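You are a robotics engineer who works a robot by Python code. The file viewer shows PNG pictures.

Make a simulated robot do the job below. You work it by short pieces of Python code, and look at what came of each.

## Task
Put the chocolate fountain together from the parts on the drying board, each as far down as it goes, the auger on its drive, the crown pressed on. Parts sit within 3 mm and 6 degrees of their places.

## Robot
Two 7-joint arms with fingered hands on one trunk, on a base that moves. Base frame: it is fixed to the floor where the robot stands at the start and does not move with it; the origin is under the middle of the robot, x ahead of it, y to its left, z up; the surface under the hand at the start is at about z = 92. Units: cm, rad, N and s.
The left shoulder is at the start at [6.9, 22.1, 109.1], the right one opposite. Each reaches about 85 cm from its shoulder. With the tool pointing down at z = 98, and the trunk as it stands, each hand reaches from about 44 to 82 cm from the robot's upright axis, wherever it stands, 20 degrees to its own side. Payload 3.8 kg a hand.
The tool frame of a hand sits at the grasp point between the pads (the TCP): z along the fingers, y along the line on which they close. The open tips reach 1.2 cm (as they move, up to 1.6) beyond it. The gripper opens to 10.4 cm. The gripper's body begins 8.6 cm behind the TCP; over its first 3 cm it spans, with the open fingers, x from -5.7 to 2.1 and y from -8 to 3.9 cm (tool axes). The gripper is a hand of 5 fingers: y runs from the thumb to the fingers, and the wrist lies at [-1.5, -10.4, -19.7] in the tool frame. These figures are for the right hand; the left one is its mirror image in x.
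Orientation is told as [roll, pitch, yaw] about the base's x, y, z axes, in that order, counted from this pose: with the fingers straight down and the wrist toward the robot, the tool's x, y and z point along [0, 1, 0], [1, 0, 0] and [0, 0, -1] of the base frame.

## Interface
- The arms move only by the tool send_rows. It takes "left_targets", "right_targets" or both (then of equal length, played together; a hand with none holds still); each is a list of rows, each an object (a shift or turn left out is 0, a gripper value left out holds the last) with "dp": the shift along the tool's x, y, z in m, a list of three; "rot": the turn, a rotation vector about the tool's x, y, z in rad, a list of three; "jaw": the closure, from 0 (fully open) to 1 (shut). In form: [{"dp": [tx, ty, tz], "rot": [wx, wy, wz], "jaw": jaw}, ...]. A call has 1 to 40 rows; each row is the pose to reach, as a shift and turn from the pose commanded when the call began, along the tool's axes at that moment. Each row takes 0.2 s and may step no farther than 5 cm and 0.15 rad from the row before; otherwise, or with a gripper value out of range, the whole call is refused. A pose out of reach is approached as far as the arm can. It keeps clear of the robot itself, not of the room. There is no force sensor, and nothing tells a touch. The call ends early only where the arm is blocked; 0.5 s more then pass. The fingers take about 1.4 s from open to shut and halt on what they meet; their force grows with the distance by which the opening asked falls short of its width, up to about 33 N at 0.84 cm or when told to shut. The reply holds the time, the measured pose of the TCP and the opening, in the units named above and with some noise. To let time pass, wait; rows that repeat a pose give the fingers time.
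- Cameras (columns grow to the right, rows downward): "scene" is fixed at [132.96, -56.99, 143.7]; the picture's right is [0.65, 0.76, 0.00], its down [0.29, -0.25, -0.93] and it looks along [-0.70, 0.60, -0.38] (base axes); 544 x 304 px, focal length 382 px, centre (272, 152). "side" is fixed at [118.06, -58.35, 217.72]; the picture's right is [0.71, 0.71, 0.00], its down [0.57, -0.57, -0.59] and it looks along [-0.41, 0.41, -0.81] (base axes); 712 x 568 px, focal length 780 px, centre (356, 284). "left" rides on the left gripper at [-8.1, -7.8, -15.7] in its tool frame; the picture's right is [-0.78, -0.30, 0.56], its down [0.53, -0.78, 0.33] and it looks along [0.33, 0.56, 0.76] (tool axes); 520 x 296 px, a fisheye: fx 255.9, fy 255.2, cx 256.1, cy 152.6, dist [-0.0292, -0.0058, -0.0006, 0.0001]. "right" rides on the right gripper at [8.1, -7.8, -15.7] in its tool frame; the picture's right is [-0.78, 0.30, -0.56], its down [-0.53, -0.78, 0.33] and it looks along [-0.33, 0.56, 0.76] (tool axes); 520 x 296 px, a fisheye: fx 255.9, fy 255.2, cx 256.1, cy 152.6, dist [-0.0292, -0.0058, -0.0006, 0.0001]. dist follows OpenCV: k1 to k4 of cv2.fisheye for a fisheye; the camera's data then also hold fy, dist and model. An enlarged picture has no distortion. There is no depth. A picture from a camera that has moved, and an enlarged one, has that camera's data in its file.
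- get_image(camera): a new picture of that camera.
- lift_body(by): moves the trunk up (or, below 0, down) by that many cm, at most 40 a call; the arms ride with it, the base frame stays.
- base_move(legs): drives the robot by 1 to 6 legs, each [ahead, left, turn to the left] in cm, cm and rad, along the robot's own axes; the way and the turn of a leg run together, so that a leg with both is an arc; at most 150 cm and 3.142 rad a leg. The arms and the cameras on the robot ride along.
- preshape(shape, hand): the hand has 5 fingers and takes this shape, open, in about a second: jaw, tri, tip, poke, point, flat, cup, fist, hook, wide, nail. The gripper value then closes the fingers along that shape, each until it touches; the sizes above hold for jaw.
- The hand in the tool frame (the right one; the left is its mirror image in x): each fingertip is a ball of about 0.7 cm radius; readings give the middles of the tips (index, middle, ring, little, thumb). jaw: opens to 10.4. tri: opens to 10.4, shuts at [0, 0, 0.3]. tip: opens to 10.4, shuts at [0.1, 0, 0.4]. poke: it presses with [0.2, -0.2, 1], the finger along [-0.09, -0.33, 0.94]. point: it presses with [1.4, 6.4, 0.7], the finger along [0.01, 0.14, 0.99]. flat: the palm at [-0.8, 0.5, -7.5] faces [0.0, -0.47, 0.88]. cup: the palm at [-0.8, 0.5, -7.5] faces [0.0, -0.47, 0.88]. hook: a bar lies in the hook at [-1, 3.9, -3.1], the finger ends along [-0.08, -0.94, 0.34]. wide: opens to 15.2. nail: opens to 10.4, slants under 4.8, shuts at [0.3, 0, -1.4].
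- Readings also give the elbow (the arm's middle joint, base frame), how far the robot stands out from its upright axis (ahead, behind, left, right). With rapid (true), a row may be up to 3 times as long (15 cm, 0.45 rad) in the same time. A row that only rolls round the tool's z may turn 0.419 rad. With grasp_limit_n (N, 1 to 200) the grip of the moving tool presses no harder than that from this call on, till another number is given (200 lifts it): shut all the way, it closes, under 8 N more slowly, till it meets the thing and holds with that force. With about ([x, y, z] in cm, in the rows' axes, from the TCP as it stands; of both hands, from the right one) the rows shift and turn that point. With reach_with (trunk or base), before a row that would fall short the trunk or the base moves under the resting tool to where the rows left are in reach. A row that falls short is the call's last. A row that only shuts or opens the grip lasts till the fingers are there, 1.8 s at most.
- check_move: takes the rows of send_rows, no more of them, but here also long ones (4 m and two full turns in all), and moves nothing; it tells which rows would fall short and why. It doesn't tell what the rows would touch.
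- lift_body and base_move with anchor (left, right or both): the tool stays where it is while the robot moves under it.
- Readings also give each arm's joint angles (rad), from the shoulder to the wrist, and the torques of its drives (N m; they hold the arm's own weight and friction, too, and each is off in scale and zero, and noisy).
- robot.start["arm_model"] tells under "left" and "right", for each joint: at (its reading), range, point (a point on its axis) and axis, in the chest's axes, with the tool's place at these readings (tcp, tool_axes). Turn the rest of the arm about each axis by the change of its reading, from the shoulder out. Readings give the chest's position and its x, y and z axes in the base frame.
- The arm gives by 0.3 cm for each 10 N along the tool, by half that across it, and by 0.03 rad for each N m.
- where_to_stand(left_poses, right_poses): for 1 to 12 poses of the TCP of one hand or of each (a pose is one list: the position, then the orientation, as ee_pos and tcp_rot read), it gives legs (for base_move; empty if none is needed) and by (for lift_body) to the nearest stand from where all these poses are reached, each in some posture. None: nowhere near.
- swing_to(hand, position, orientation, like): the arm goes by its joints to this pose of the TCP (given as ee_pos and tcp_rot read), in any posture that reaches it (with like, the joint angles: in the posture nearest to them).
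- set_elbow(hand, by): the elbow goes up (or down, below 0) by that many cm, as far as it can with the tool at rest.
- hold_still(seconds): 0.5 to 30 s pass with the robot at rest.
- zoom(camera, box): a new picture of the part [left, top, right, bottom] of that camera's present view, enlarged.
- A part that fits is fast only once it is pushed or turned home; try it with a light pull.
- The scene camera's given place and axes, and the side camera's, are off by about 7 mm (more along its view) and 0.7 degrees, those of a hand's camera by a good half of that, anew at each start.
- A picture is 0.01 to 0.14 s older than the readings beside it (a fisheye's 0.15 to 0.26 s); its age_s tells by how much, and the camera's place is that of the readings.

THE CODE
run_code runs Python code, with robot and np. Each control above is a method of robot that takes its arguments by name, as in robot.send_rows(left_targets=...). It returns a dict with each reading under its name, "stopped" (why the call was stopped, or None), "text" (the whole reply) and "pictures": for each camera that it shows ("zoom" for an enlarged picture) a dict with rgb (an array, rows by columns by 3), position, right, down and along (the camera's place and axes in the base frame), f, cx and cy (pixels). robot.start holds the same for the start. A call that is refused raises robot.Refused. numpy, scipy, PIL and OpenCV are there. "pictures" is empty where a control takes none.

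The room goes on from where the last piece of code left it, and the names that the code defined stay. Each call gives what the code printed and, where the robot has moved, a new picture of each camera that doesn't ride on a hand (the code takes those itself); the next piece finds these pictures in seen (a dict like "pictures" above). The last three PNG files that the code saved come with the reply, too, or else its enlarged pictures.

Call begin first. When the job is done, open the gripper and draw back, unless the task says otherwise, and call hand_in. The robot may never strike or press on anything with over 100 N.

Request:
begin()

```text
The code runs in /workdir/runs/start0.
t: 0.0
left_ee_pos: [49.54, 12.85, 123.29]
left_tcp_rot: [-0.001, -0.001, -0.002]
left_finger_gap: 10.38
left_shape: jaw
left_fingertips: [[-0.58, 5.84, 0.34], [1.09, 5.9, 0.43], [2.81, 6.01, 0.09], [4.33, 5.74, -1.86], [-0.02, -5.84, 0.23]]
left_joint angles: [2.142, 0.579, -0.969, 1.607, 1.326, -2.011, 0.901]
left_joint torques: [16.06, -0.68, 4.33, -1.81, -0.47, 0.64, -0.05]
left_elbow: [30.46, 36.29, 119.91]
right_ee_pos: [44.78, -21.51, 123.46]
right_tcp_rot: [0.0, 0.0, 0.001]
right_finger_gap: 10.36
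right_shape: jaw
right_fingertips: [[0.58, 5.81, 0.26], [-1.1, 5.84, 0.44], [-2.79, 5.89, -0.06], [-4.34, 5.7, -1.87], [0.04, -5.93, 0.16]]
right_joint angles: [2.194, 0.881, -0.972, 1.775, -1.637, 2.011, -2.307]
right_joint torques: [10.29, -2.5, 5.09, -1.78, -0.54, -0.48, 0.11]
right_elbow: [25.08, -43.13, 119.19]
trunk travel left (down, up): [-17.5, 28.1]
robot x, y, heading: [-0.37, -0.08, 0.002]
stands out: [57.1, 31.6, 44.0, 50.9]
chest position: [3.0, -0.02, 109.94]
chest axes: [[0.9785, 0.0, -0.2062], [0.0, 1.0, 0.0], [0.2062, 0.0, 0.9785]]
at 0 s; pictures: scene, side
```

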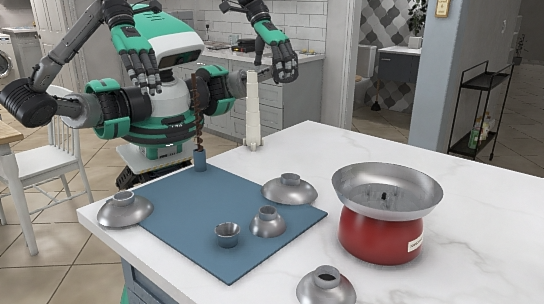

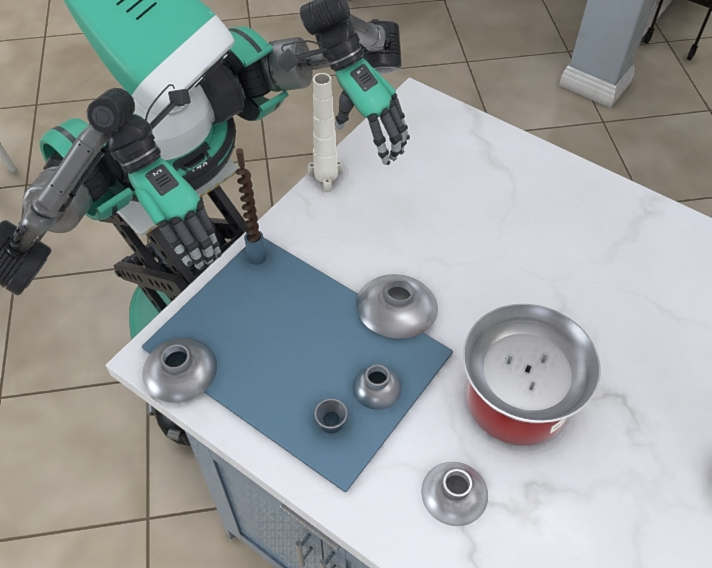

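```python
from PIL import Image
import cv2
print(robot.start.keys())
print(robot.start['arm_model'])
def save(p,name):
    Image.fromarray(np.asarray(p['rgb']).astype(np.uint8)).save(name)
z=robot.zoom(camera='side',box=[440,280,620,460]); save(z['pictures']['zoom'],'a.png')
print({k:(v if k!='rgb' else v.shape) for k,v in z['pictures']['zoom'].items()})
z=robot.zoom(camera='side',box=[220,60,400,280]); save(z['pictures']['zoom'],'b.png')
z=robot.zoom(camera='side',box=[300,260,500,540]); save(z['pictures']['zoom'],'c.png')
```

```text
dict_keys(['stopped', 'text', 't', 'left_ee_pos', 'left_tcp_rot', 'left_finger_gap', 'left_shape', 'left_fingertips', 'left_joint angles', 'left_joint torques', 'left_elbow', 'right_ee_pos', 'right_tcp_rot', 'right_finger_gap', 'right_shape', 'right_fingertips', 'right_joint angles', 'right_joint torques', 'right_elbow', 'trunk travel left (down, up)', 'robot x, y, heading', 'stands out', 'chest position', 'chest axes', 'pictures', 'arm_model'])
{'left': {'at': [2.14082, 0.5798, -0.96953, 1.60745, 1.32715, -2.0101, 0.90076], 'range': [[-1.15192, 2.96706], [-0.40143, 2.56563], [-2.56563, 2.56563], [0.03491, 2.51327], [-2.86234, 2.86234], [-2.00713, 2.00713], [-3.00197, 3.00197]], 'point': [[3.96, 15.21, 0.02], [3.96, 22.11, 0.02], [10.13, 26.91, 3.98], [24.75, 36.07, 15.34], [27.35, 30.17, 24.13], [28.45, 14.35, 39.81], [32.59, 14.35, 36.2]], 'axis': [[0.0, -1.0, 0.0], [-0.5399, 0.0, 0.8417], [-0.7042, -0.5478, -0.4516], [0.7061, -0.4733, -0.5268], [-0.049, 0.7094, -0.7031], [-0.5153, -0.621, -0.5906], [-0.7536, 0.0, 0.6574]], 'slides': [False, False, False, False, False, False, False], 'tcp': [42.73, 12.85, 22.66], 'tool_axes': [[-0.0001, 1.0, 0.0], [0.9785, 0.0001, 0.2062], [0.2062, 0.0, -0.9785]]}, 'right': {'at': [2.19458, 0.88191, -0.97162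, 1.77552, -1.6366, 2.00992, -2.3068], 'range': [[-1.15192, 2.96706], [-0.40143, 2.56563], [-2.56563, 2.56563], [0.03491, 2.51327], [-2.86234, 2.86234], [-2.00713, 2.00713], [-3.00197, 3.00197]], 'point': [[3.96, -15.21, 0.02], [3.96, -22.11, 0.02], [8.48, -28.87, 3.28], [19.58, -43.1, 13.32], [22.02, -37.97, 22.64], [23.78, -23.01, 39.08], [27.93, -23.01, 35.47]], 'axis': [[0.0, -1.0, 0.0], [0.5843, 0.0, -0.8116], [0.5159, -0.7719, 0.3714], [-0.8358, -0.3585, 0.4158], [0.079, 0.6709, 0.7373], [-0.4872, 0.6712, -0.5586], [0.7536, 0.0, -0.6573]], 'slides': [False, False, False, False, False, False, False], 'tcp': [38.07, -21.51, 21.93], 'tool_axes': [[0.0, 1.0, -0.0001], [0.9785, 0.0001, 0.2063], [0.2063, -0.0001, -0.9785]]}}
{'position': array([118.06, -58.35, 217.72]), 'right': array([0.7081, 0.7061, 0.    ]), 'down': array([ 0.5722, -0.5738, -0.586 ]), 'along': array([-0.4138,  0.4149, -0.8103]), 'f': 2462.2, 'cx': -193.1, 'cy': 12.6, 'age_s': 0.03, 'rgb': (568, 712, 3)}
at 0 s; pictures: a.png, b.png, c.png
```

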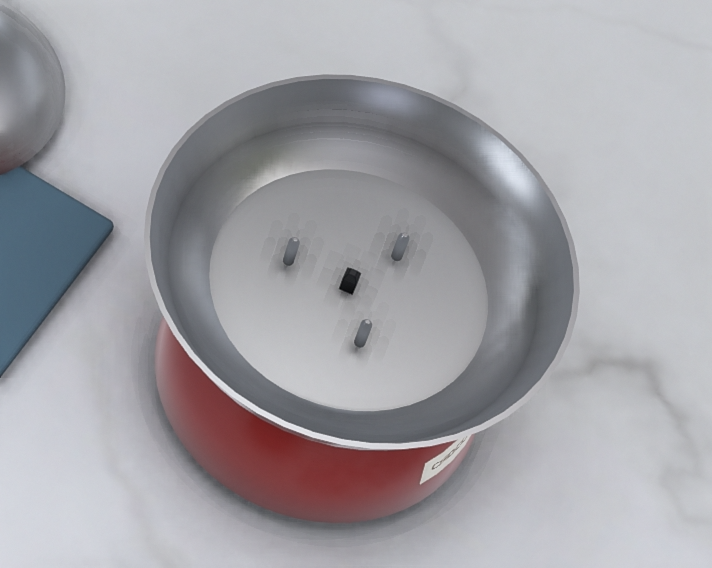

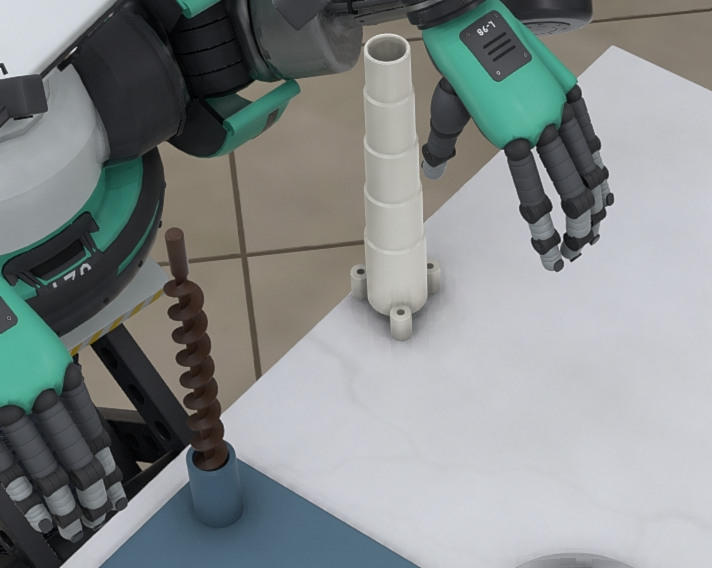

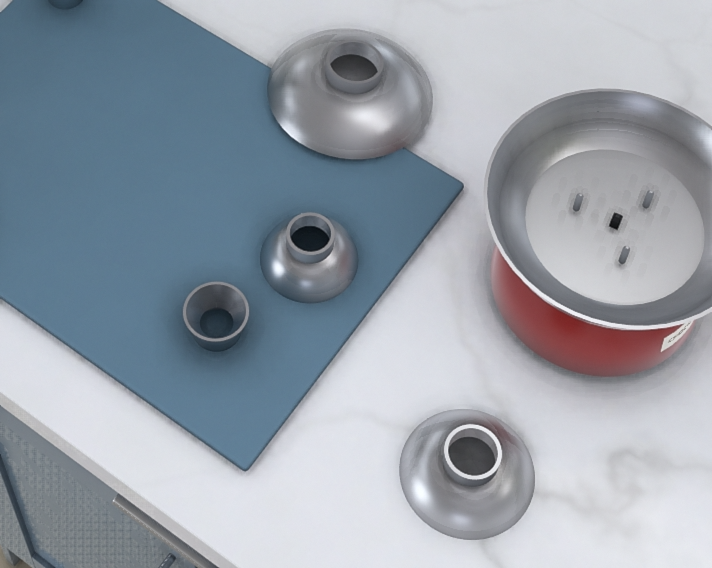

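```python
Z={}
def zm(cam,box,name=None):
    z=robot.zoom(camera=cam,box=box)['pictures']['zoom']
    if name: save(z,name+'.png'); Z[name]=z
    return z
zm('scene',[180,60,280,180],'a')
zm('scene',[200,165,330,260],'b')
zm('scene',[320,150,460,275],'c')
for k in 'abc': print({kk:(v if kk!='rgb' else v.shape) for kk,v in Z[k].items()})
```

```text
{'position': array([132.96, -56.99, 143.7 ]), 'right': array([0.6482, 0.7615, 0.    ]), 'down': array([ 0.2891, -0.2461, -0.9251]), 'along': array([-0.7045,  0.5996, -0.3796]), 'f': 968.1, 'cx': 378.4, 'cy': 233.1, 'age_s': 0.04, 'rgb': (304, 544, 3)}
{'position': array([132.96, -56.99, 143.7 ]), 'right': array([0.6482, 0.7615, 0.    ]), 'down': array([ 0.2891, -0.2461, -0.9251]), 'along': array([-0.7045,  0.5996, -0.3796]), 'f': 1222.8, 'cx': 294.4, 'cy': -41.6, 'age_s': 0.04, 'rgb': (304, 544, 3)}
{'position': array([132.96, -56.99, 143.7 ]), 'right': array([0.6482, 0.7615, 0.    ]), 'down': array([ 0.2891, -0.2461, -0.9251]), 'along': array([-0.7045,  0.5996, -0.3796]), 'f': 929.4, 'cx': -15.0, 'cy': 4.9, 'age_s': 0.04, 'rgb': (304, 544, 3)}
at 0 s; pictures: a.png, b.png, c.png
```

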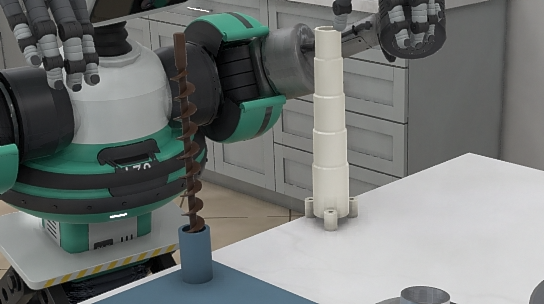

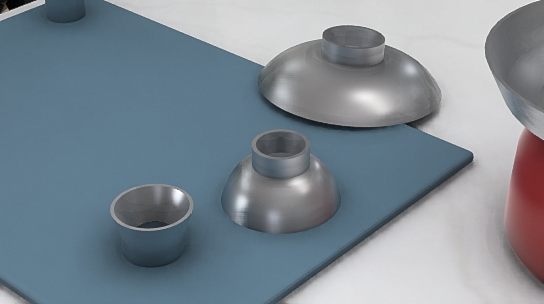

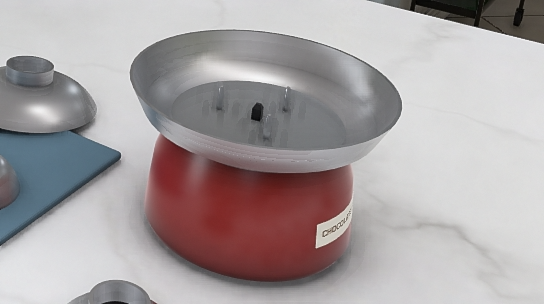

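```python
zm('side',[490,335,570,405],'a')
zm('side',[290,145,360,205],'b')
zm('scene',[355,175,415,220],'c')
```

```text
at 0 s; pictures: a.png, b.png, c.png
```

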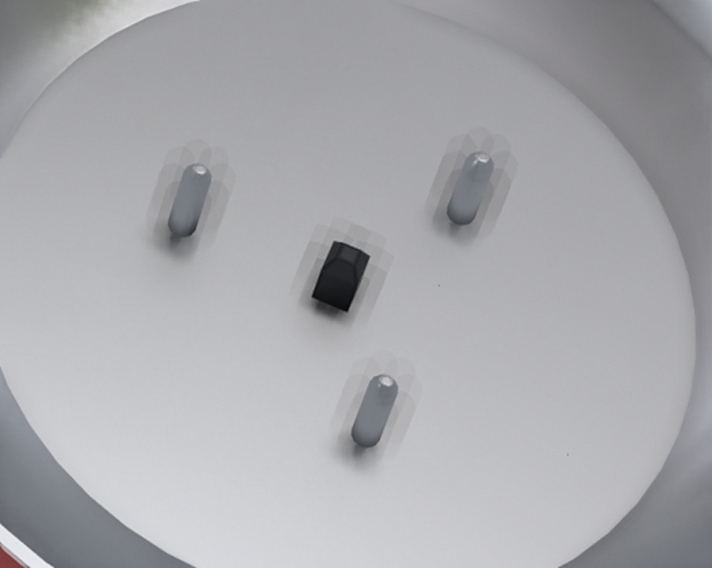

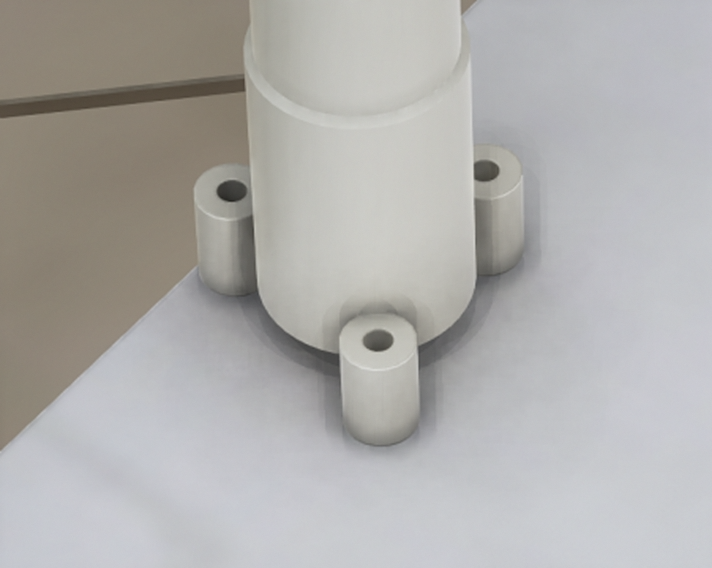

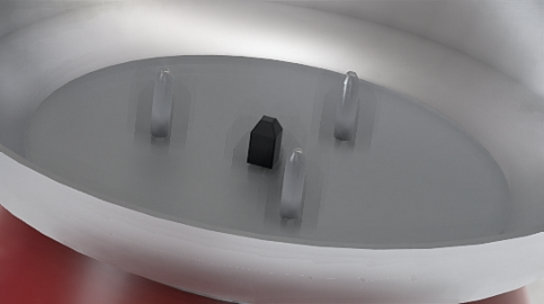

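```python
for c in ['left','right']:
    p=robot.get_image(camera=c)['pictures'][c]
    Z[c]=p
    Image.fromarray(p['rgb']).resize((1040,592),Image.LANCZOS).save(c+'.png')
    print({kk:(v if kk!='rgb' else v.shape) for kk,v in p.items()})
zm('scene',[185,70,225,175],'c')
```

```text
{'position': array([ 41.78,   4.76, 139.07]), 'right': array([-0.2963, -0.7752, -0.5579]), 'down': array([-0.7758,  0.5361, -0.3328]), 'along': array([ 0.5571,  0.3342, -0.7602]), 'f': 255.9, 'cx': 256.1, 'cy': 152.6, 'fy': 255.2, 'dist': array([-0.0292, -0.0058, -0.0006,  0.0001]), 'model': 'fisheye', 'age_s': 0.206, 'rgb': (296, 520, 3)}
{'position': array([ 37.08, -13.43, 139.2 ]), 'right': array([ 0.2966, -0.7762,  0.5564]), 'down': array([-0.7767, -0.5351, -0.3325]), 'along': array([ 0.5557, -0.3335, -0.7615]), 'f': 255.9, 'cx': 256.1, 'cy': 152.6, 'fy': 255.2, 'dist': array([-0.0292, -0.0058, -0.0006,  0.0001]), 'model': 'fisheye', 'age_s': 0.193, 'rgb': (296, 520, 3)}
at 0 s; pictures: left.png, right.png, c.png
```

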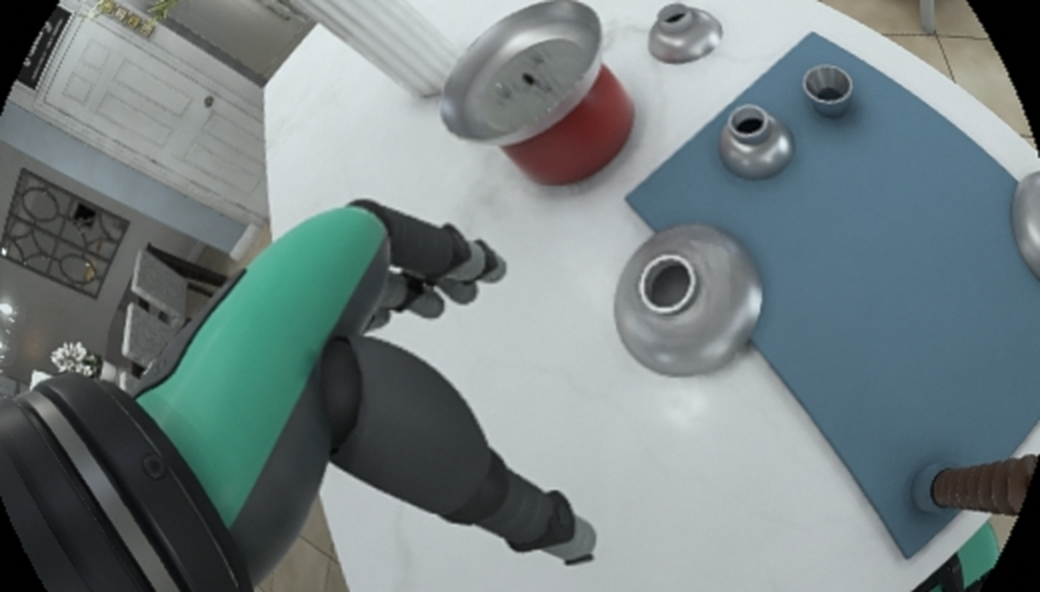

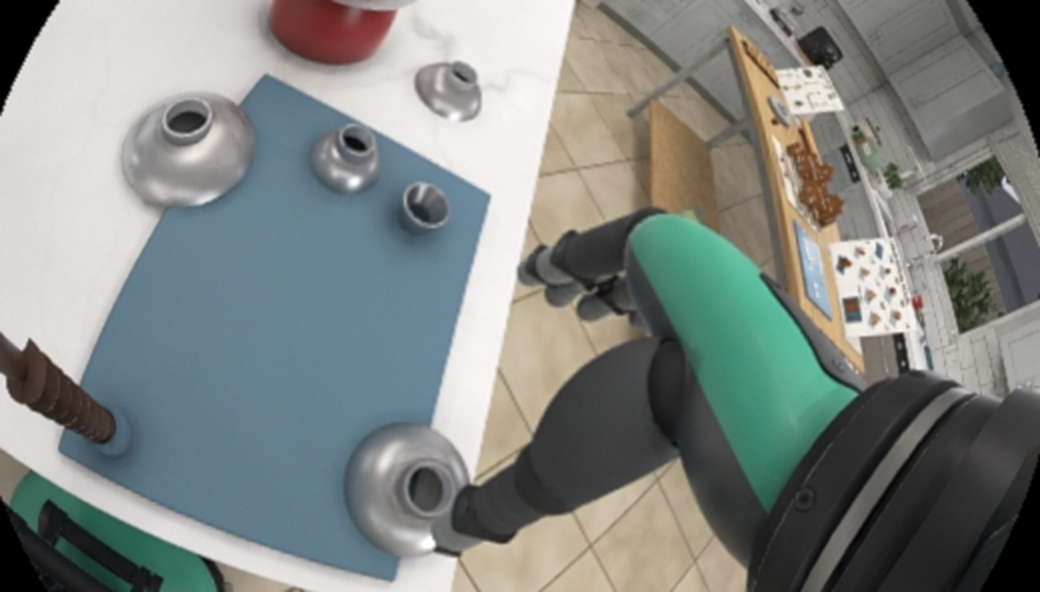

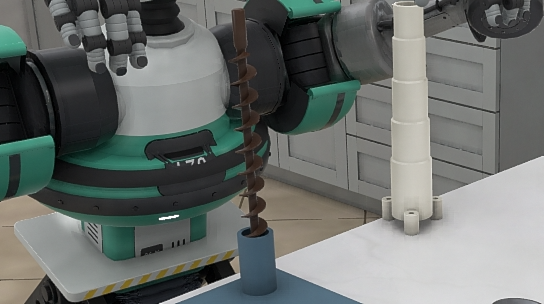

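```python
import json
from scipy.spatial.transform import Rotation as Rot
from scipy.optimize import least_squares
np.set_printoptions(precision=3,suppress=True,linewidth=150)
def ray(p,u,v):
    x=(u-p['cx'])/p['f']; y=(v-p['cy'])/p.get('fy',p['f'])
    if p.get('model')=='fisheye':
        pt=cv2.fisheye.undistortPoints(np.array([[[x,y]]],float),np.eye(3),np.array(p['dist'],float))[0,0]
        x,y=pt
    d=np.array(p['right'])*x+np.array(p['down'])*y+np.array(p['along'])
    return np.array(p['position'],float),d/np.linalg.norm(d)
def proj(p,X):
    X=np.atleast_2d(X)-np.array(p['position'])
    c=np.stack([X@np.array(p['right']),X@np.array(p['down']),X@np.array(p['along'])],1)
    if p.get('model')=='fisheye':
        r=np.hypot(c[:,0],c[:,1]); th=np.arctan2(r,c[:,2]); k=p['dist']
        td=th*(1+k[0]*th**2+k[1]*th**4+k[2]*th**6+k[3]*th**8)
        x=c[:,0]/r*td; y=c[:,1]/r*td
    else:
        x=c[:,0]/c[:,2]; y=c[:,1]/c[:,2]
    return np.stack([x*p['f']+p['cx'],y*p.get('fy',p['f'])+p['cy']],1)
def tri(rays):
    A=np.zeros((3,3));b=np.zeros(3)
    for o,d in rays:
        M=np.eye(3)-np.outer(d,d);A+=M;b+=M@o
    X=np.linalg.solve(A,b)
    return X,[float(np.linalg.norm(np.cross(X-o,d))) for o,d in rays]
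def onz(p,u,v,z):
    o,d=ray(p,u,v); return o+d*(z-o[2])/d[2]
S0=robot.start['pictures']['side']; C0=robot.start['pictures']['scene']
a=Z['a'];b=Z['b']
cz=zm('scene',[355,175,415,220])
for n,(s,c) in dict(p1=((199,170),(165,72)),p2=((482,157),(351,74)),p3=((386,381),(298,152)),dr=((347,248),(268,119)),
   p1b=((182,226),(160,133)),p2b=((461,214),(344,136)),p3b=((366,436),(291,214))).items():
    print(n,tri([ray(a,*s),ray(cz,*c)]))
c=Z['c']
zb=zm('side',[220,60,400,280])
for n,(s,cc) in dict(towertop=((387,47),(407,3)),augtop=((175,234),(238,10)),holdtop=((211,456),(256,232)),foot=((401,313),(411,213))).items():
    print(n,tri([ray(zb,*s),ray(c,*cc)]))
for n,(s,cc) in dict(corner=((346,490),(229,285)),c2=((452,351),(328,213)),tabc=((107,367),(77,209)),tabc2=((409,78),(309,121)),t1=((398,291),(290,176)),t2=((176,355),(123,195)),t3=((457,481),(326,272)),t4=((377,374),(267,210)),cr=((331,413),(227,229))).items():
    print(n,tri([ray(S0,*s),ray(C0,*cc)]))
```

```text
p1 (array([ 89.581,   7.381, 105.02 ]), [0.4034622501461107, 0.4034622501461107])
p2 (array([ 93.59 ,  11.72 , 105.083]), [0.45126224261977516, 0.4512622426197711])
p3 (array([ 95.338,   6.204, 104.944]), [0.4341764823210355, 0.43417648232103573])
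dr (array([ 92.727,   8.571, 104.18 ]), [0.4490164360659613, 0.44901643606595604])
p1b (array([ 89.623,   7.368, 102.799]), [0.42653380514836187, 0.42653380514833983])
p2b (array([ 93.635,  11.7  , 102.836]), [0.4718337061462498, 0.47183370614623515])
p3b (array([ 95.408,   6.115, 102.83 ]), [0.45372604593677457, 0.4537260459368024])
towertop (array([ 29.389,  21.745, 119.941]), [0.28230384300106826, 0.2823038430010599])
augtop (array([ 36.041,  -3.921, 123.239]), [0.1730767303351723, 0.17307673033517398])
holdtop (array([35.703, -3.717, 99.716]), [0.22845275998671408, 0.2284527599867174])
foot (array([31.917, 19.752, 94.904]), [0.304328950505641, 0.30432895050564435])
corner (array([ 82.468, -25.042,  91.358]), [6.314508979058581e-05, 6.314508978210007e-05])
c2 (array([77.979,  7.863, 92.481]), [0.47121708568326653, 0.47121708568325893])
tabc (array([ 35.096, -39.864,  92.648]), [0.06231288165952903, 0.06231288165953099])
tabc2 (array([19.287, 60.322, 91.807]), [0.8148139831339524, 0.8148139831339418])
t1 (array([63.712,  7.933, 97.599]), [0.40048129076483013, 0.4004812907648395])
t2 (array([ 45.073, -30.719,  97.72 ]), [0.13389899844447378, 0.13389899844445696])
t3 (array([ 95.609, -12.246,  95.911]), [0.20794644031433973, 0.2079464403143314])
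t4 (array([72.995, -7.704, 97.147]), [0.16380403978678756, 0.1638040397868104])
cr (array([ 72.297, -18.438,  96.201]), [0.07957397550054922, 0.07957397550053216])
at 0 s; pictures: 014_zoom.png, 015_zoom.png
```

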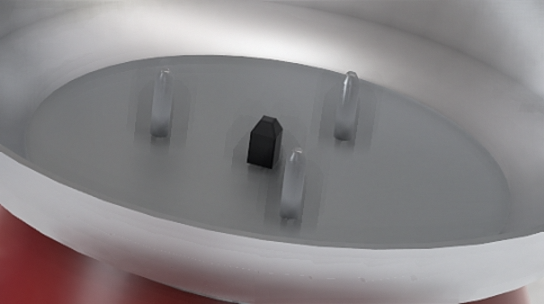

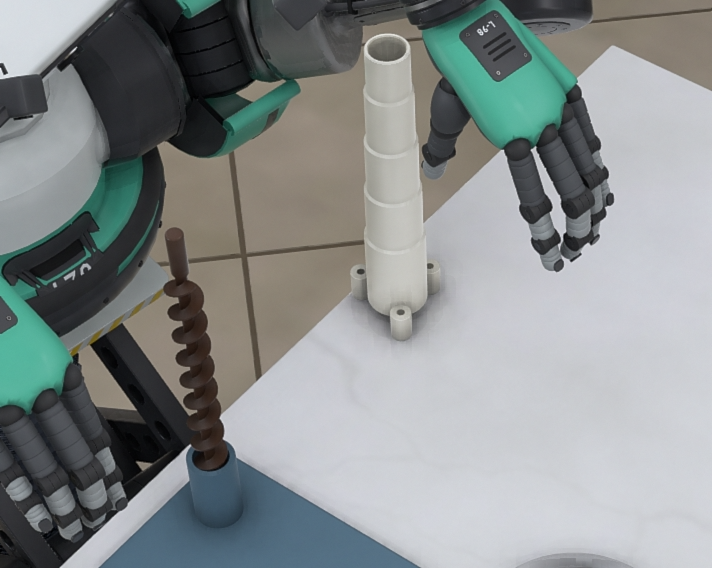

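```python
R0=np.array([[0,1,0],[1,0,0],[0,0,-1]],float).T
def rpy2R(r): return Rot.from_euler('xyz',r).as_matrix()@R0
def R2rpy(R): return Rot.from_matrix(R@R0.T).as_euler('xyz')
def graspR(hand,az,alpha):
    # az: horizontal heading of the fingers (deg); alpha: tilt of tool z from straight down (deg); index side up
    a=np.radians(az); t=np.radians(alpha)
    h=np.array([np.cos(a),np.sin(a),0]); up=np.array([0,0,1.])
    z=h*np.sin(t)-up*np.cos(t); x=h*np.cos(t)+up*np.sin(t)
    if hand=='left': x=-x
    y=np.cross(z,x)
    return np.stack([x,y,z],1)
AM=robot.start['arm_model']
def fk(hand,q,pts=False):
    m=AM[hand]; R=np.eye(3); t=np.zeros(3); P=[]
    for i in range(7):
        ax=np.array(m['axis'][i]); ax=ax/np.linalg.norm(ax); p=np.array(m['point'][i])
        P.append(R@p+t)
        Ri=Rot.from_rotvec(ax*(q[i]-m['at'][i])).as_matrix()
        t=t+R@(p-Ri@p); R=R@Ri
    pos=R@np.array(m['tcp'])+t; Rt=R@np.array(m['tool_axes']).T
    return (pos,Rt,np.array(P)) if pts else (pos,Rt)
print(onz(S0,233,535,0),onz(S0,130,320,20),onz(S0,172,435,5))
for u,v in [(107,367),(409,78),(712,215),(378,566)]: print(onz(S0,u,v,92))
for hand,az in [('left',-30),('left',-50),('right',30),('right',50)]:
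    R=graspR(hand,az,90); r=list(R2rpy(R))
    poses=[[92.8,8.5,z]+r for z in (115,135,160)]
    o=robot.where_to_stand(**{hand+'_poses':poses}); print(hand,az,o['text'])
zm('side',[60,200,300,568],'a')
```

```text
[ 43.65  -32.406   0.   ] [-21.844 -14.922  20.   ] [  9.813 -26.718   5.   ]
[ 34.659 -39.831  92.   ]
[18.963 59.459 92.   ]
[94.633 72.227 92.   ]
[ 95.053 -30.374  92.   ]
left -30 legs: [[7.5, -15.0, 0.0], [0.0, 0.0, -1.047]]
by: 20.0
left -50 legs: [[7.5, -15.0, 0.0], [0.0, 0.0, -1.047]]
by: 20.0
right 30 legs: [[7.5, -7.5, 0.0], [0.0, 0.0, 1.571]]
by: 20.0
right 50 legs: [[7.5, -7.5, 0.0], [0.0, 0.0, 1.571]]
by: 20.0
at 0 s; pictures: scene, side, a.png
```

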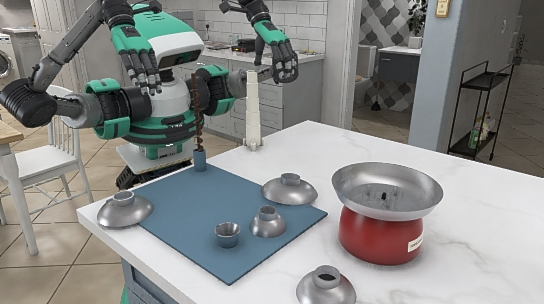

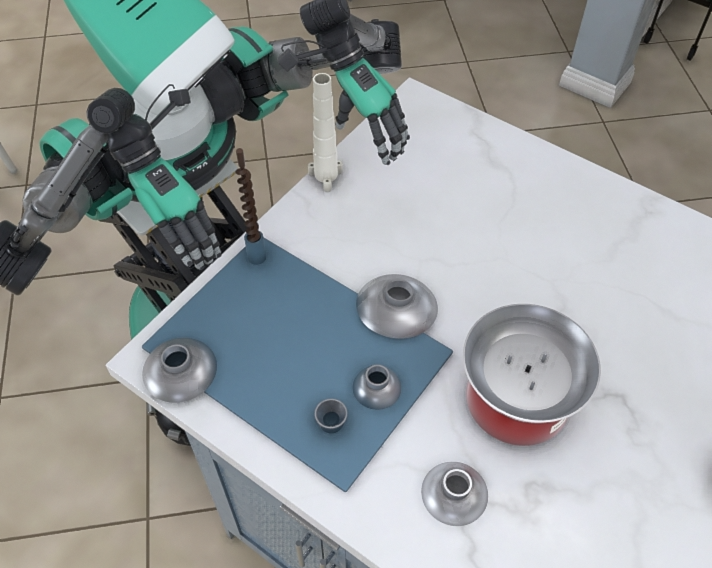

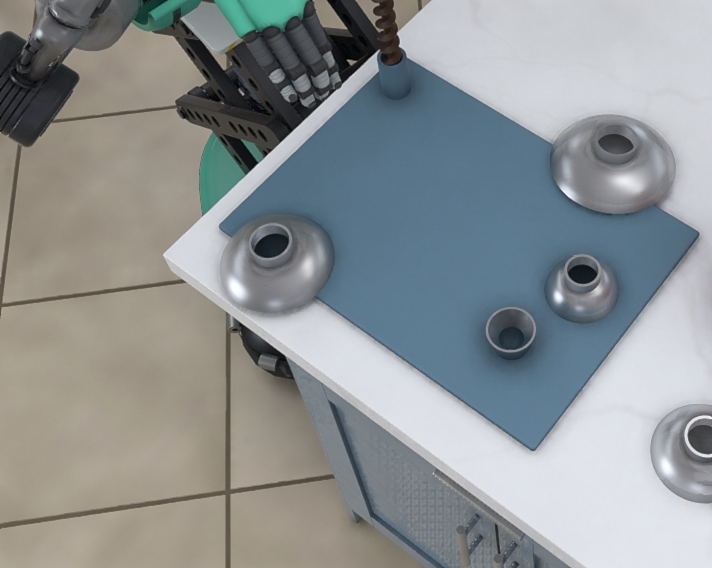

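```python
def st(o,h=None):
    global last
    last=o
    s='t=%.1f stopped=%s base=%s chest=%s out=%s\n'%(o['t'],o['stopped'],o['robot x, y, heading'],o['chest position'],o['stands out'])
    for hh in (['left','right'] if h is None else [h]):
        s+='  %s pos=%s rot=%s gap=%s elbow=%s q=%s\n'%(hh,o[hh+'_ee_pos'],o[hh+'_tcp_rot'],o[hh+'_finger_gap'],o[hh+'_elbow'],o[hh+'_joint angles'])
    print(s,end='')
    return o
o=st(robot.lift_body(by=20))
print(o['text'])
def hcam(c,name=None,sc=2):
    p=robot.get_image(camera=c)['pictures'][c]; Z[c]=p
    Image.fromarray(p['rgb']).resize((p['rgb'].shape[1]*sc,p['rgb'].shape[0]*sc),Image.LANCZOS).save((name or c)+'.png')
    return p
hcam('left');hcam('right')
```

```text
t=3.1 stopped=None base=[-0.37, -0.08, 0.002] chest=[-2.39, 0.03, 130.53] out=[57.2, 31.6, 41.1, 49.6]
  left pos=[49.66, 12.86, 143.15] rot=[-0.005, 0.001, 0.0] gap=10.38 elbow=[27.45, 33.09, 138.35] q=[1.81, 0.461, -0.843, 1.463, 1.093, -2.009, 0.754]
  right pos=[44.88, -21.48, 143.29] rot=[-0.002, 0.005, 0.0] gap=10.36 elbow=[21.81, -41.81, 139.28] q=[1.932, 0.817, -0.99, 1.656, -1.758, 1.941, -2.398]
t: 3.1
left_ee_pos: [49.66, 12.86, 143.15]
left_tcp_rot: [-0.005, 0.001, 0.0]
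left_finger_gap: 10.38
left_shape: jaw
left_fingertips: [[-0.58, 5.84, 0.34], [1.09, 5.9, 0.43], [2.81, 6.01, 0.09], [4.33, 5.74, -1.86], [-0.02, -5.84, 0.23]]
left_joint angles: [1.81, 0.461, -0.843, 1.463, 1.093, -2.009, 0.754]
left_joint torques: [18.58, -0.65, 4.34, 0.04, -0.37, 0.63, -0.08]
left_elbow: [27.45, 33.09, 138.35]
right_ee_pos: [44.88, -21.48, 143.29]
right_tcp_rot: [-0.002, 0.005, 0.0]
right_finger_gap: 10.36
right_shape: jaw
right_fingertips: [[0.58, 5.81, 0.26], [-1.1, 5.84, 0.44], [-2.79, 5.89, -0.06], [-4.34, 5.7, -1.87], [0.04, -5.93, 0.16]]
right_joint angles: [1.932, 0.817, -0.99, 1.656, -1.758, 1.941, -2.398]
right_joint torques: [12.25, -1.28, 5.89, -1.24, -0.59, -0.55, 0.04]
right_elbow: [21.81, -41.81, 139.28]
trunk travel left (down, up): [-37.5, 8.1]
robot x, y, heading: [-0.37, -0.08, 0.002]
stands out: [57.2, 31.6, 41.1, 49.6]
chest position: [-2.39, 0.03, 130.53]
chest axes: [[0.9998, 0.0, -0.0192], [0.0, 1.0, 0.0], [0.0192, 0.0, 0.9998]]
at 3 s; pictures: scene, side, left.png, right.png
```

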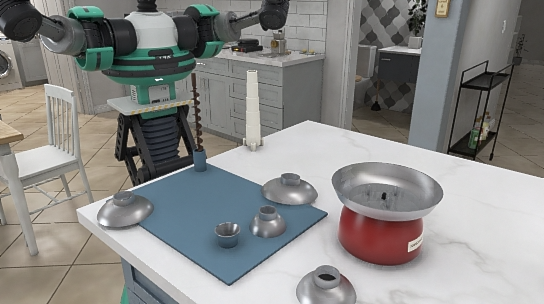

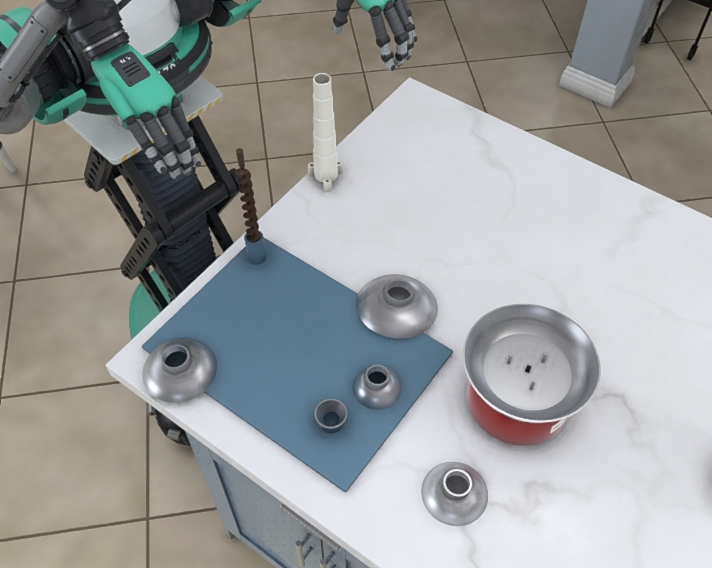

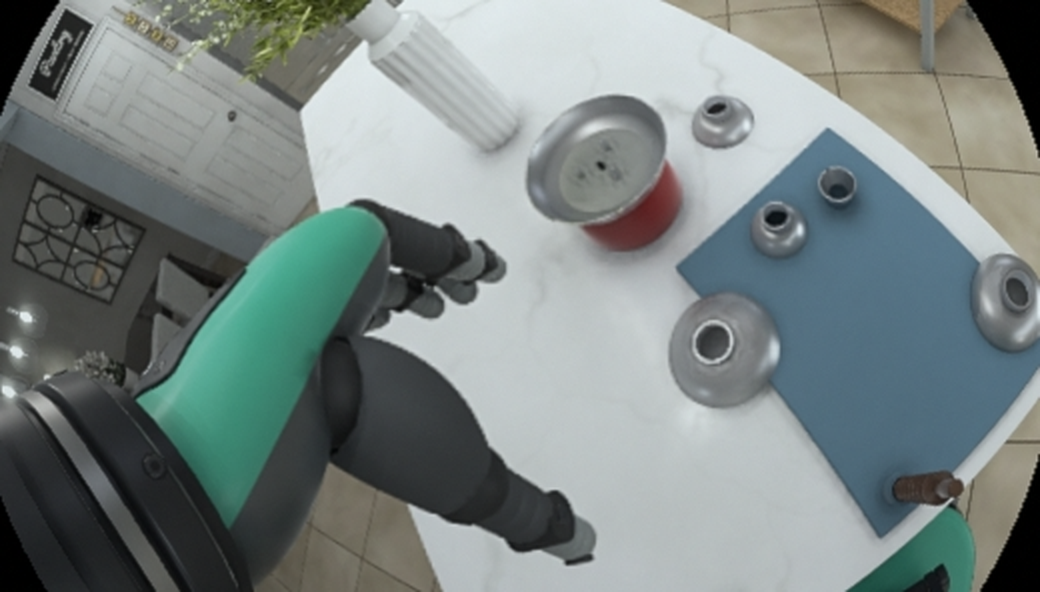

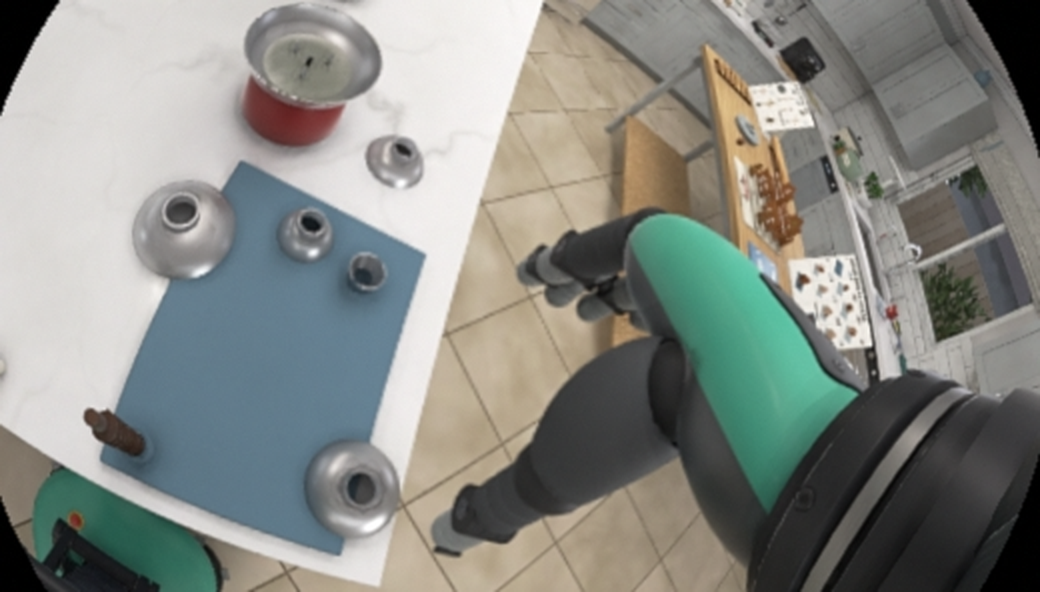

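```python
L=Z['left'];Rr=Z['right']
print('leg far',onz(Rr,609/2,131/2,0),'leg near (left cam)',onz(L,928/2,68/2,0))
print('table top far corner',onz(Rr,706/2,46/2,90),onz(Rr,735/2,240/2,90))
print('shelf',onz(Rr,632/2,118/2,15),onz(Rr,612/2,345/2,15))
print('vase',onz(L,495/2,135/2,92))
print('base',onz(Rr,35/2,520/2,25),onz(Rr,215/2,570/2,25),onz(Rr,130/2,505/2,25))
print('chair',onz(C0,33,253,0),onz(C0,95,212,0))
```

```text
leg far [ 303.503 -102.058    0.   ] leg near (left cam) [ 138.941 -130.237    0.   ]
table top far corner [286.884 -91.696  90.   ] [ 158.351 -108.293   90.   ]
shelf [ 309.503 -106.57    15.   ] [ 153.665 -126.103   15.   ]
vase [131.256  23.288  92.   ]
base [ 0.787 24.712 25.   ] [ 17.714 -23.729  25.   ] [21.055  2.425 25.   ]
chair [-104.999  -43.581    0.   ] [-129.7      0.014    0.   ]
at 3 s; pictures: none, as the robot has not moved
```

```python
def chestT(base,cz=130.5,cx=-2.0,pitch=0.02):
    Rz=Rot.from_euler('z',base[2]).as_matrix()
    return np.array([base[0],base[1],0])+Rz@np.array([cx,0,cz]), Rz@Rot.from_euler('y',pitch).as_matrix()
def chest_now(o=None):
    o=o or last
    return np.array(o['chest position']),np.array(o['chest axes']).T
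def ik(hand,pos,R,ch,q0,w=0.3):
    cp,cR=ch; p=cR.T@(np.array(pos)-cp); Rc=cR.T@R
    rg=np.array(AM[hand]['range']); mid=rg.mean(1); half=(rg[:,1]-rg[:,0])/2
    def f(q):
        a,b=fk(hand,q)
        return np.r_[a-p,30*Rot.from_matrix(b@Rc.T).as_rotvec(),w*((q-mid)/half)**3]
    s=least_squares(f,np.clip(q0,rg[:,0]+1e-3,rg[:,1]-1e-3),bounds=(rg[:,0],rg[:,1]),max_nfev=60)
    q=s.x; err=np.linalg.norm(s.fun[:6]); marg=np.min(np.minimum(q-rg[:,0],rg[:,1]-q))
    P=fk(hand,q,True)[2]@cR.T+cp
    return q,err,marg,P
import time
t0=time.time()
qL=np.array(last['left_joint angles'])
F=np.array([92.8,8.5])
for name,base,azs in [('A',(4,-10,-1.05),(-60,-25,10)),('B',(68,-68,0.3),(-10,30,70))]:
  for az in azs:
    for z,al in [(123,90),(163,90),(133,90),(140,50),(111,50)]:
        q,e,m,P=ik('left',[*F,z],graspR('left',az,al),chestT(base,135),np.array([1.,0.8,-0.5,1.0,0.,0.,0.]))
        print(name,az,z,al,'err %.2f marg %.2f'%(e,m),q.round(2),'elbow',P[3].round(0))
print(time.time()-t0)
```

```text
A -60 123 90 err 0.00 marg 1.09 [ 0.04  0.74  1.37  1.12  1.4  -0.78  0.4 ] elbow [ 43.   9. 115.]
A -60 163 90 err 0.00 marg 0.68 [ 0.44  1.7   0.71  0.71  1.39 -0.91  1.03] elbow [ 49.  14. 141.]
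A -60 133 90 err 0.00 marg 1.11 [ 0.11  0.85  1.38  1.23  1.16 -0.9   0.68] elbow [ 46.   9. 118.]
A -60 140 50 err 0.00 marg 0.67 [ 0.09  1.35  1.17  1.02  0.78 -1.33  0.8 ] elbow [ 50.  13. 131.]
A -60 111 50 err 0.00 marg 1.07 [-0.01  0.79  1.22  1.1   0.78 -0.93  0.54] elbow [ 44.  10. 116.]
A -25 123 90 err 0.00 marg 0.79 [ 0.37  0.39  1.27  1.53  0.07 -0.43  1.29] elbow [ 41.  -2. 111.]
A -25 163 90 err 0.00 marg 1.07 [ 1.74  0.67  0.76  1.23 -0.59 -0.92  0.98] elbow [ 52.  -9. 140.]
A -25 133 90 err 0.00 marg 0.89 [ 0.55  0.49  1.23  1.62 -0.02 -0.67  1.23] elbow [ 45.  -4. 114.]
A -25 140 50 err 0.00 marg 0.53 [ 0.15  1.28  0.9   1.31  0.24 -1.48  1.54] elbow [ 50.  11. 129.]
A -25 111 50 err 0.00 marg 0.92 [ 0.34  0.51  1.15  1.38 -0.26 -0.95  1.27] elbow [ 43.   0. 112.]
A 10 123 90 err 0.00 marg 0.72 [ 0.72  0.32  1.15  1.3   1.41  0.65 -0.46] elbow [ 43. -11. 115.]
A 10 163 90 err 0.00 marg 0.90 [ 1.81  0.5   0.81  0.96  1.17  0.74 -1.08] elbow [ 50. -13. 142.]
A 10 133 90 err 0.00 marg 0.72 [ 0.98  0.32  1.16  1.4   1.43  0.58 -0.78] elbow [ 46. -15. 121.]
A 10 140 50 err 0.00 marg 0.77 [ 1.52  0.57  0.87  1.   -1.6  -1.24  1.63] elbow [ 51. -12. 135.]
A 10 111 50 err 0.01 marg 0.77 [ 1.21  0.37  1.57  1.09  1.21  0.71 -1.13] elbow [ 48. -15. 125.]
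B -10 123 90 err 0.00 marg 0.93 [ 0.17  0.53  0.98  1.45  1.39 -0.89  0.52] elbow [ 63. -29. 111.]
B -10 163 90 err 0.00 marg 0.99 [ 1.37  1.38 -0.23  1.14  1.4  -1.02  1.23] elbow [ 61. -17. 136.]
B -10 133 90 err 0.00 marg 0.98 [ 0.17  0.71  0.93  1.54  1.31 -0.91  0.83] elbow [ 62. -25. 115.]
B -10 140 50 err 0.00 marg 0.78 [ 0.02  1.39  0.75  1.39  1.26 -1.22  1.03] elbow [ 57. -18. 132.]
B -10 111 50 err 0.00 marg 1.06 [-0.02  0.71  0.75  1.45  0.96 -0.94  0.67] elbow [ 59. -26. 114.]
B 30 123 90 err 0.00 marg 0.60 [ 0.18  0.2   0.79  1.85 -0.12 -0.54  1.7 ] elbow [ 67. -37. 107.]
B 30 163 90 err 0.00 marg 0.74 [ 1.37  0.49  0.46  1.58 -0.29 -1.27  1.29] elbow [ 83. -25. 132.]
B 30 133 90 err 0.00 marg 0.58 [ 0.34  0.31  0.77  1.94 -0.07 -0.81  1.61] elbow [ 70. -33. 110.]
B 30 140 50 err 0.00 marg 0.52 [ 0.1   1.51  0.46  1.67  0.7  -1.49  1.97] elbow [ 57. -18. 135.]
B 30 111 50 err 0.00 marg 0.76 [ 0.19  0.36  0.65  1.73 -0.17 -1.11  1.47] elbow [ 66. -33. 109.]
B 70 123 90 err 0.00 marg 0.58 [ 0.43  0.18  0.47  1.57  1.77  1.1  -0.51] elbow [ 75. -36. 110.]
B 70 163 90 err 0.00 marg 0.28 [ 1.74 -0.12  0.92  1.29  1.06  0.76 -1.15] elbow [ 91. -39. 141.]
B 70 133 90 err 0.00 marg 0.58 [ 0.62  0.17  0.49  1.66  1.81  1.11 -0.79] elbow [ 79. -35. 113.]
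B 70 140 50 err 0.00 marg 0.49 [ 1.33  0.09  0.66  1.35 -1.49 -1.45  1.55] elbow [ 89. -34. 130.]
B 70 111 50 err 0.00 marg 0.43 [ 0.69  0.03  0.73  1.42 -1.23 -1.25  1.99] elbow [ 81. -38. 113.]
7.833553791046143
at 3 s; pictures: none, as the robot has not moved
```

```python
for shape in ['tri','tip','jaw']:
    o=robot.preshape(shape=shape,hand='left'); print(shape,o['left_finger_gap'],o['left_fingertips'])
    for j in [0.3,0.55,0.7,0.88,1.0]:
        o=robot.send_rows(left_targets=[{'jaw':j}]); print('  ',j,o['left_finger_gap'],o['left_fingertips'])
        if j==0.55: zm('side',[300,0,460,110],'s_'+shape)
    o=robot.send_rows(left_targets=[{'jaw':0}])
st(o);print(o['text'])
```

```text
tri 10.22 [[-0.8, 5.8, 0.35], [0.87, 5.93, 0.36], [2.48, -0.67, -5.23], [3.69, -0.91, -5.57], [-0.02, -5.84, 0.23]]
   0.3 7.27 [[-0.93, 4.34, 0.39], [0.89, 4.3, 0.42], [2.52, -0.73, -5.47], [3.6, -0.79, -6.18], [0.0, -4.42, 0.3]]
   0.55 4.66 [[-0.86, 3.05, 0.46], [0.75, 3.09, 0.38], [2.52, -0.73, -5.47], [3.6, -0.79, -6.18], [-0.09, -3.11, 0.32]]
   0.7 2.99 [[-0.87, 2.31, 0.46], [0.87, 2.3, 0.43], [2.52, -0.73, -5.47], [3.6, -0.79, -6.18], [0.02, -2.32, 0.26]]
   0.88 1.32 [[-0.75, 1.24, 0.44], [0.9, 1.44, 0.44], [2.52, -0.73, -5.47], [3.71, -0.79, -6.26], [-0.03, -1.36, 0.25]]
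   1.0 0.0 [[-0.75, 0.01, 0.41], [0.78, 0.25, 0.27], [2.4, -0.69, -5.6], [3.57, -0.75, -6.3], [0.08, -0.65, 0.12]]
tip 9.59 [[-0.14, 5.88, 0.28], [0.9, -0.24, -4.35], [2.53, -0.69, -5.53], [3.52, -0.84, -6.18], [0.02, -6.02, 0.29]]
   0.3 7.07 [[-0.01, 4.37, 0.38], [0.85, -0.33, -4.65], [2.53, -0.69, -5.53], [3.52, -0.84, -6.18], [0.0, -4.41, 0.34]]
   0.55 4.1 [[0.01, 2.87, 0.47], [0.92, -0.34, -4.84], [2.53, -0.69, -5.53], [3.52, -0.84, -6.18], [0.01, -2.94, 0.28]]
   0.7 2.76 [[-0.02, 2.24, 0.34], [0.9, -0.35, -4.64], [2.53, -0.69, -5.53], [3.52, -0.84, -6.18], [0.01, -2.27, 0.28]]
   0.88 1.35 [[-0.09, 1.01, 0.26], [0.94, -0.44, -4.77], [2.46, -0.75, -5.6], [3.73, -0.79, -6.16], [-0.02, -1.02, 0.23]]
   1.0 0.0 [[-0.16, 0.49, 0.38], [0.94, -0.44, -4.77], [2.46, -0.75, -5.6], [3.66, -0.82, -6.27], [-0.02, -0.51, 0.38]]
jaw 9.44 [[-0.62, 5.77, 0.21], [1.1, 5.55, 0.4], [2.81, 4.87, 0.23], [4.37, 4.81, -1.51], [-0.01, -5.87, 0.15]]
   0.3 7.23 [[-0.68, 4.38, 0.39], [1.05, 4.4, 0.36], [2.63, 4.46, 0.01], [4.23, 4.33, -1.3], [-0.07, -4.37, 0.32]]
   0.55 4.71 [[-0.59, 2.98, 0.41], [1.08, 2.98, 0.42], [2.74, 3.14, 0.0], [4.28, 3.31, -1.21], [-0.02, -3.12, 0.33]]
   0.7 3.12 [[-0.59, 2.2, 0.38], [1.09, 2.23, 0.37], [2.68, 2.28, -0.02], [4.26, 2.47, -1.13], [0.01, -2.26, 0.19]]
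   0.88 1.1 [[-0.58, 1.15, 0.46], [1.09, 1.16, 0.34], [2.78, 1.36, -0.02], [4.19, 1.6, -1.21], [-0.02, -0.96, 0.2]]
   1.0 0.0 [[-0.27, 0.76, 0.32], [1.13, 0.19, 0.34], [2.74, 0.42, 0.15], [4.33, 0.55, -1.2], [0.12, -0.07, 0.11]]
t=35.7 stopped=None base=[-0.37, -0.08, 0.002] chest=[-2.43, 0.04, 130.53] out=[57.1, 31.6, 41.1, 49.6]
  left pos=[49.56, 12.79, 143.22] rot=[-0.005, -0.001, 0.0] gap=9.78 elbow=[27.76, 32.97, 138.3] q=[1.812, 0.461, -0.843, 1.463, 1.093, -2.007, 0.754]
  right pos=[44.81, -21.5, 143.55] rot=[-0.001, 0.0, -0.003] gap=10.36 elbow=[21.81, -41.81, 139.28] q=[1.936, 0.817, -0.99, 1.656, -1.758, 1.941, -2.398]
t: 35.7
left_ee_pos: [49.56, 12.79, 143.22]
left_tcp_rot: [-0.005, -0.001, 0.0]
left_finger_gap: 9.78
left_shape: jaw
left_fingertips: [[-0.61, 5.45, 0.42], [1.11, 5.88, 0.41], [2.76, 5.96, -0.07], [4.27, 5.4, -1.74], [0.04, -5.87, 0.18]]
left_joint angles: [1.812, 0.461, -0.843, 1.463, 1.093, -2.007, 0.754]
left_joint torques: [18.01, -0.35, 4.21, 0.33, -0.41, 0.77, -0.02]
left_elbow: [27.76, 32.97, 138.3]
right_ee_pos: [44.81, -21.5, 143.55]
right_tcp_rot: [-0.001, 0.0, -0.003]
right_finger_gap: 10.36
right_shape: jaw
right_fingertips: [[0.58, 5.81, 0.26], [-1.1, 5.84, 0.44], [-2.79, 5.89, -0.06], [-4.34, 5.7, -1.87], [0.04, -5.93, 0.16]]
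right_joint angles: [1.936, 0.817, -0.99, 1.656, -1.758, 1.941, -2.398]
right_joint torques: [11.94, -2.16, 5.36, -1.04, -0.53, -0.49, 0.06]
right_elbow: [21.81, -41.81, 139.28]
left joints allow a turn about the tool's z of: [1.745, -1.396]
trunk travel left (down, up): [-37.5, 8.1]
robot x, y, heading: [-0.37, -0.08, 0.002]
stands out: [57.1, 31.6, 41.1, 49.6]
chest position: [-2.43, 0.04, 130.53]
chest axes: [[0.9998, 0.0, -0.0188], [0.0, 1.0, 0.0], [0.0188, 0.0, 0.9998]]
at 36 s; pictures: scene, side, s_tri.png, s_tip.png, s_jaw.png
```

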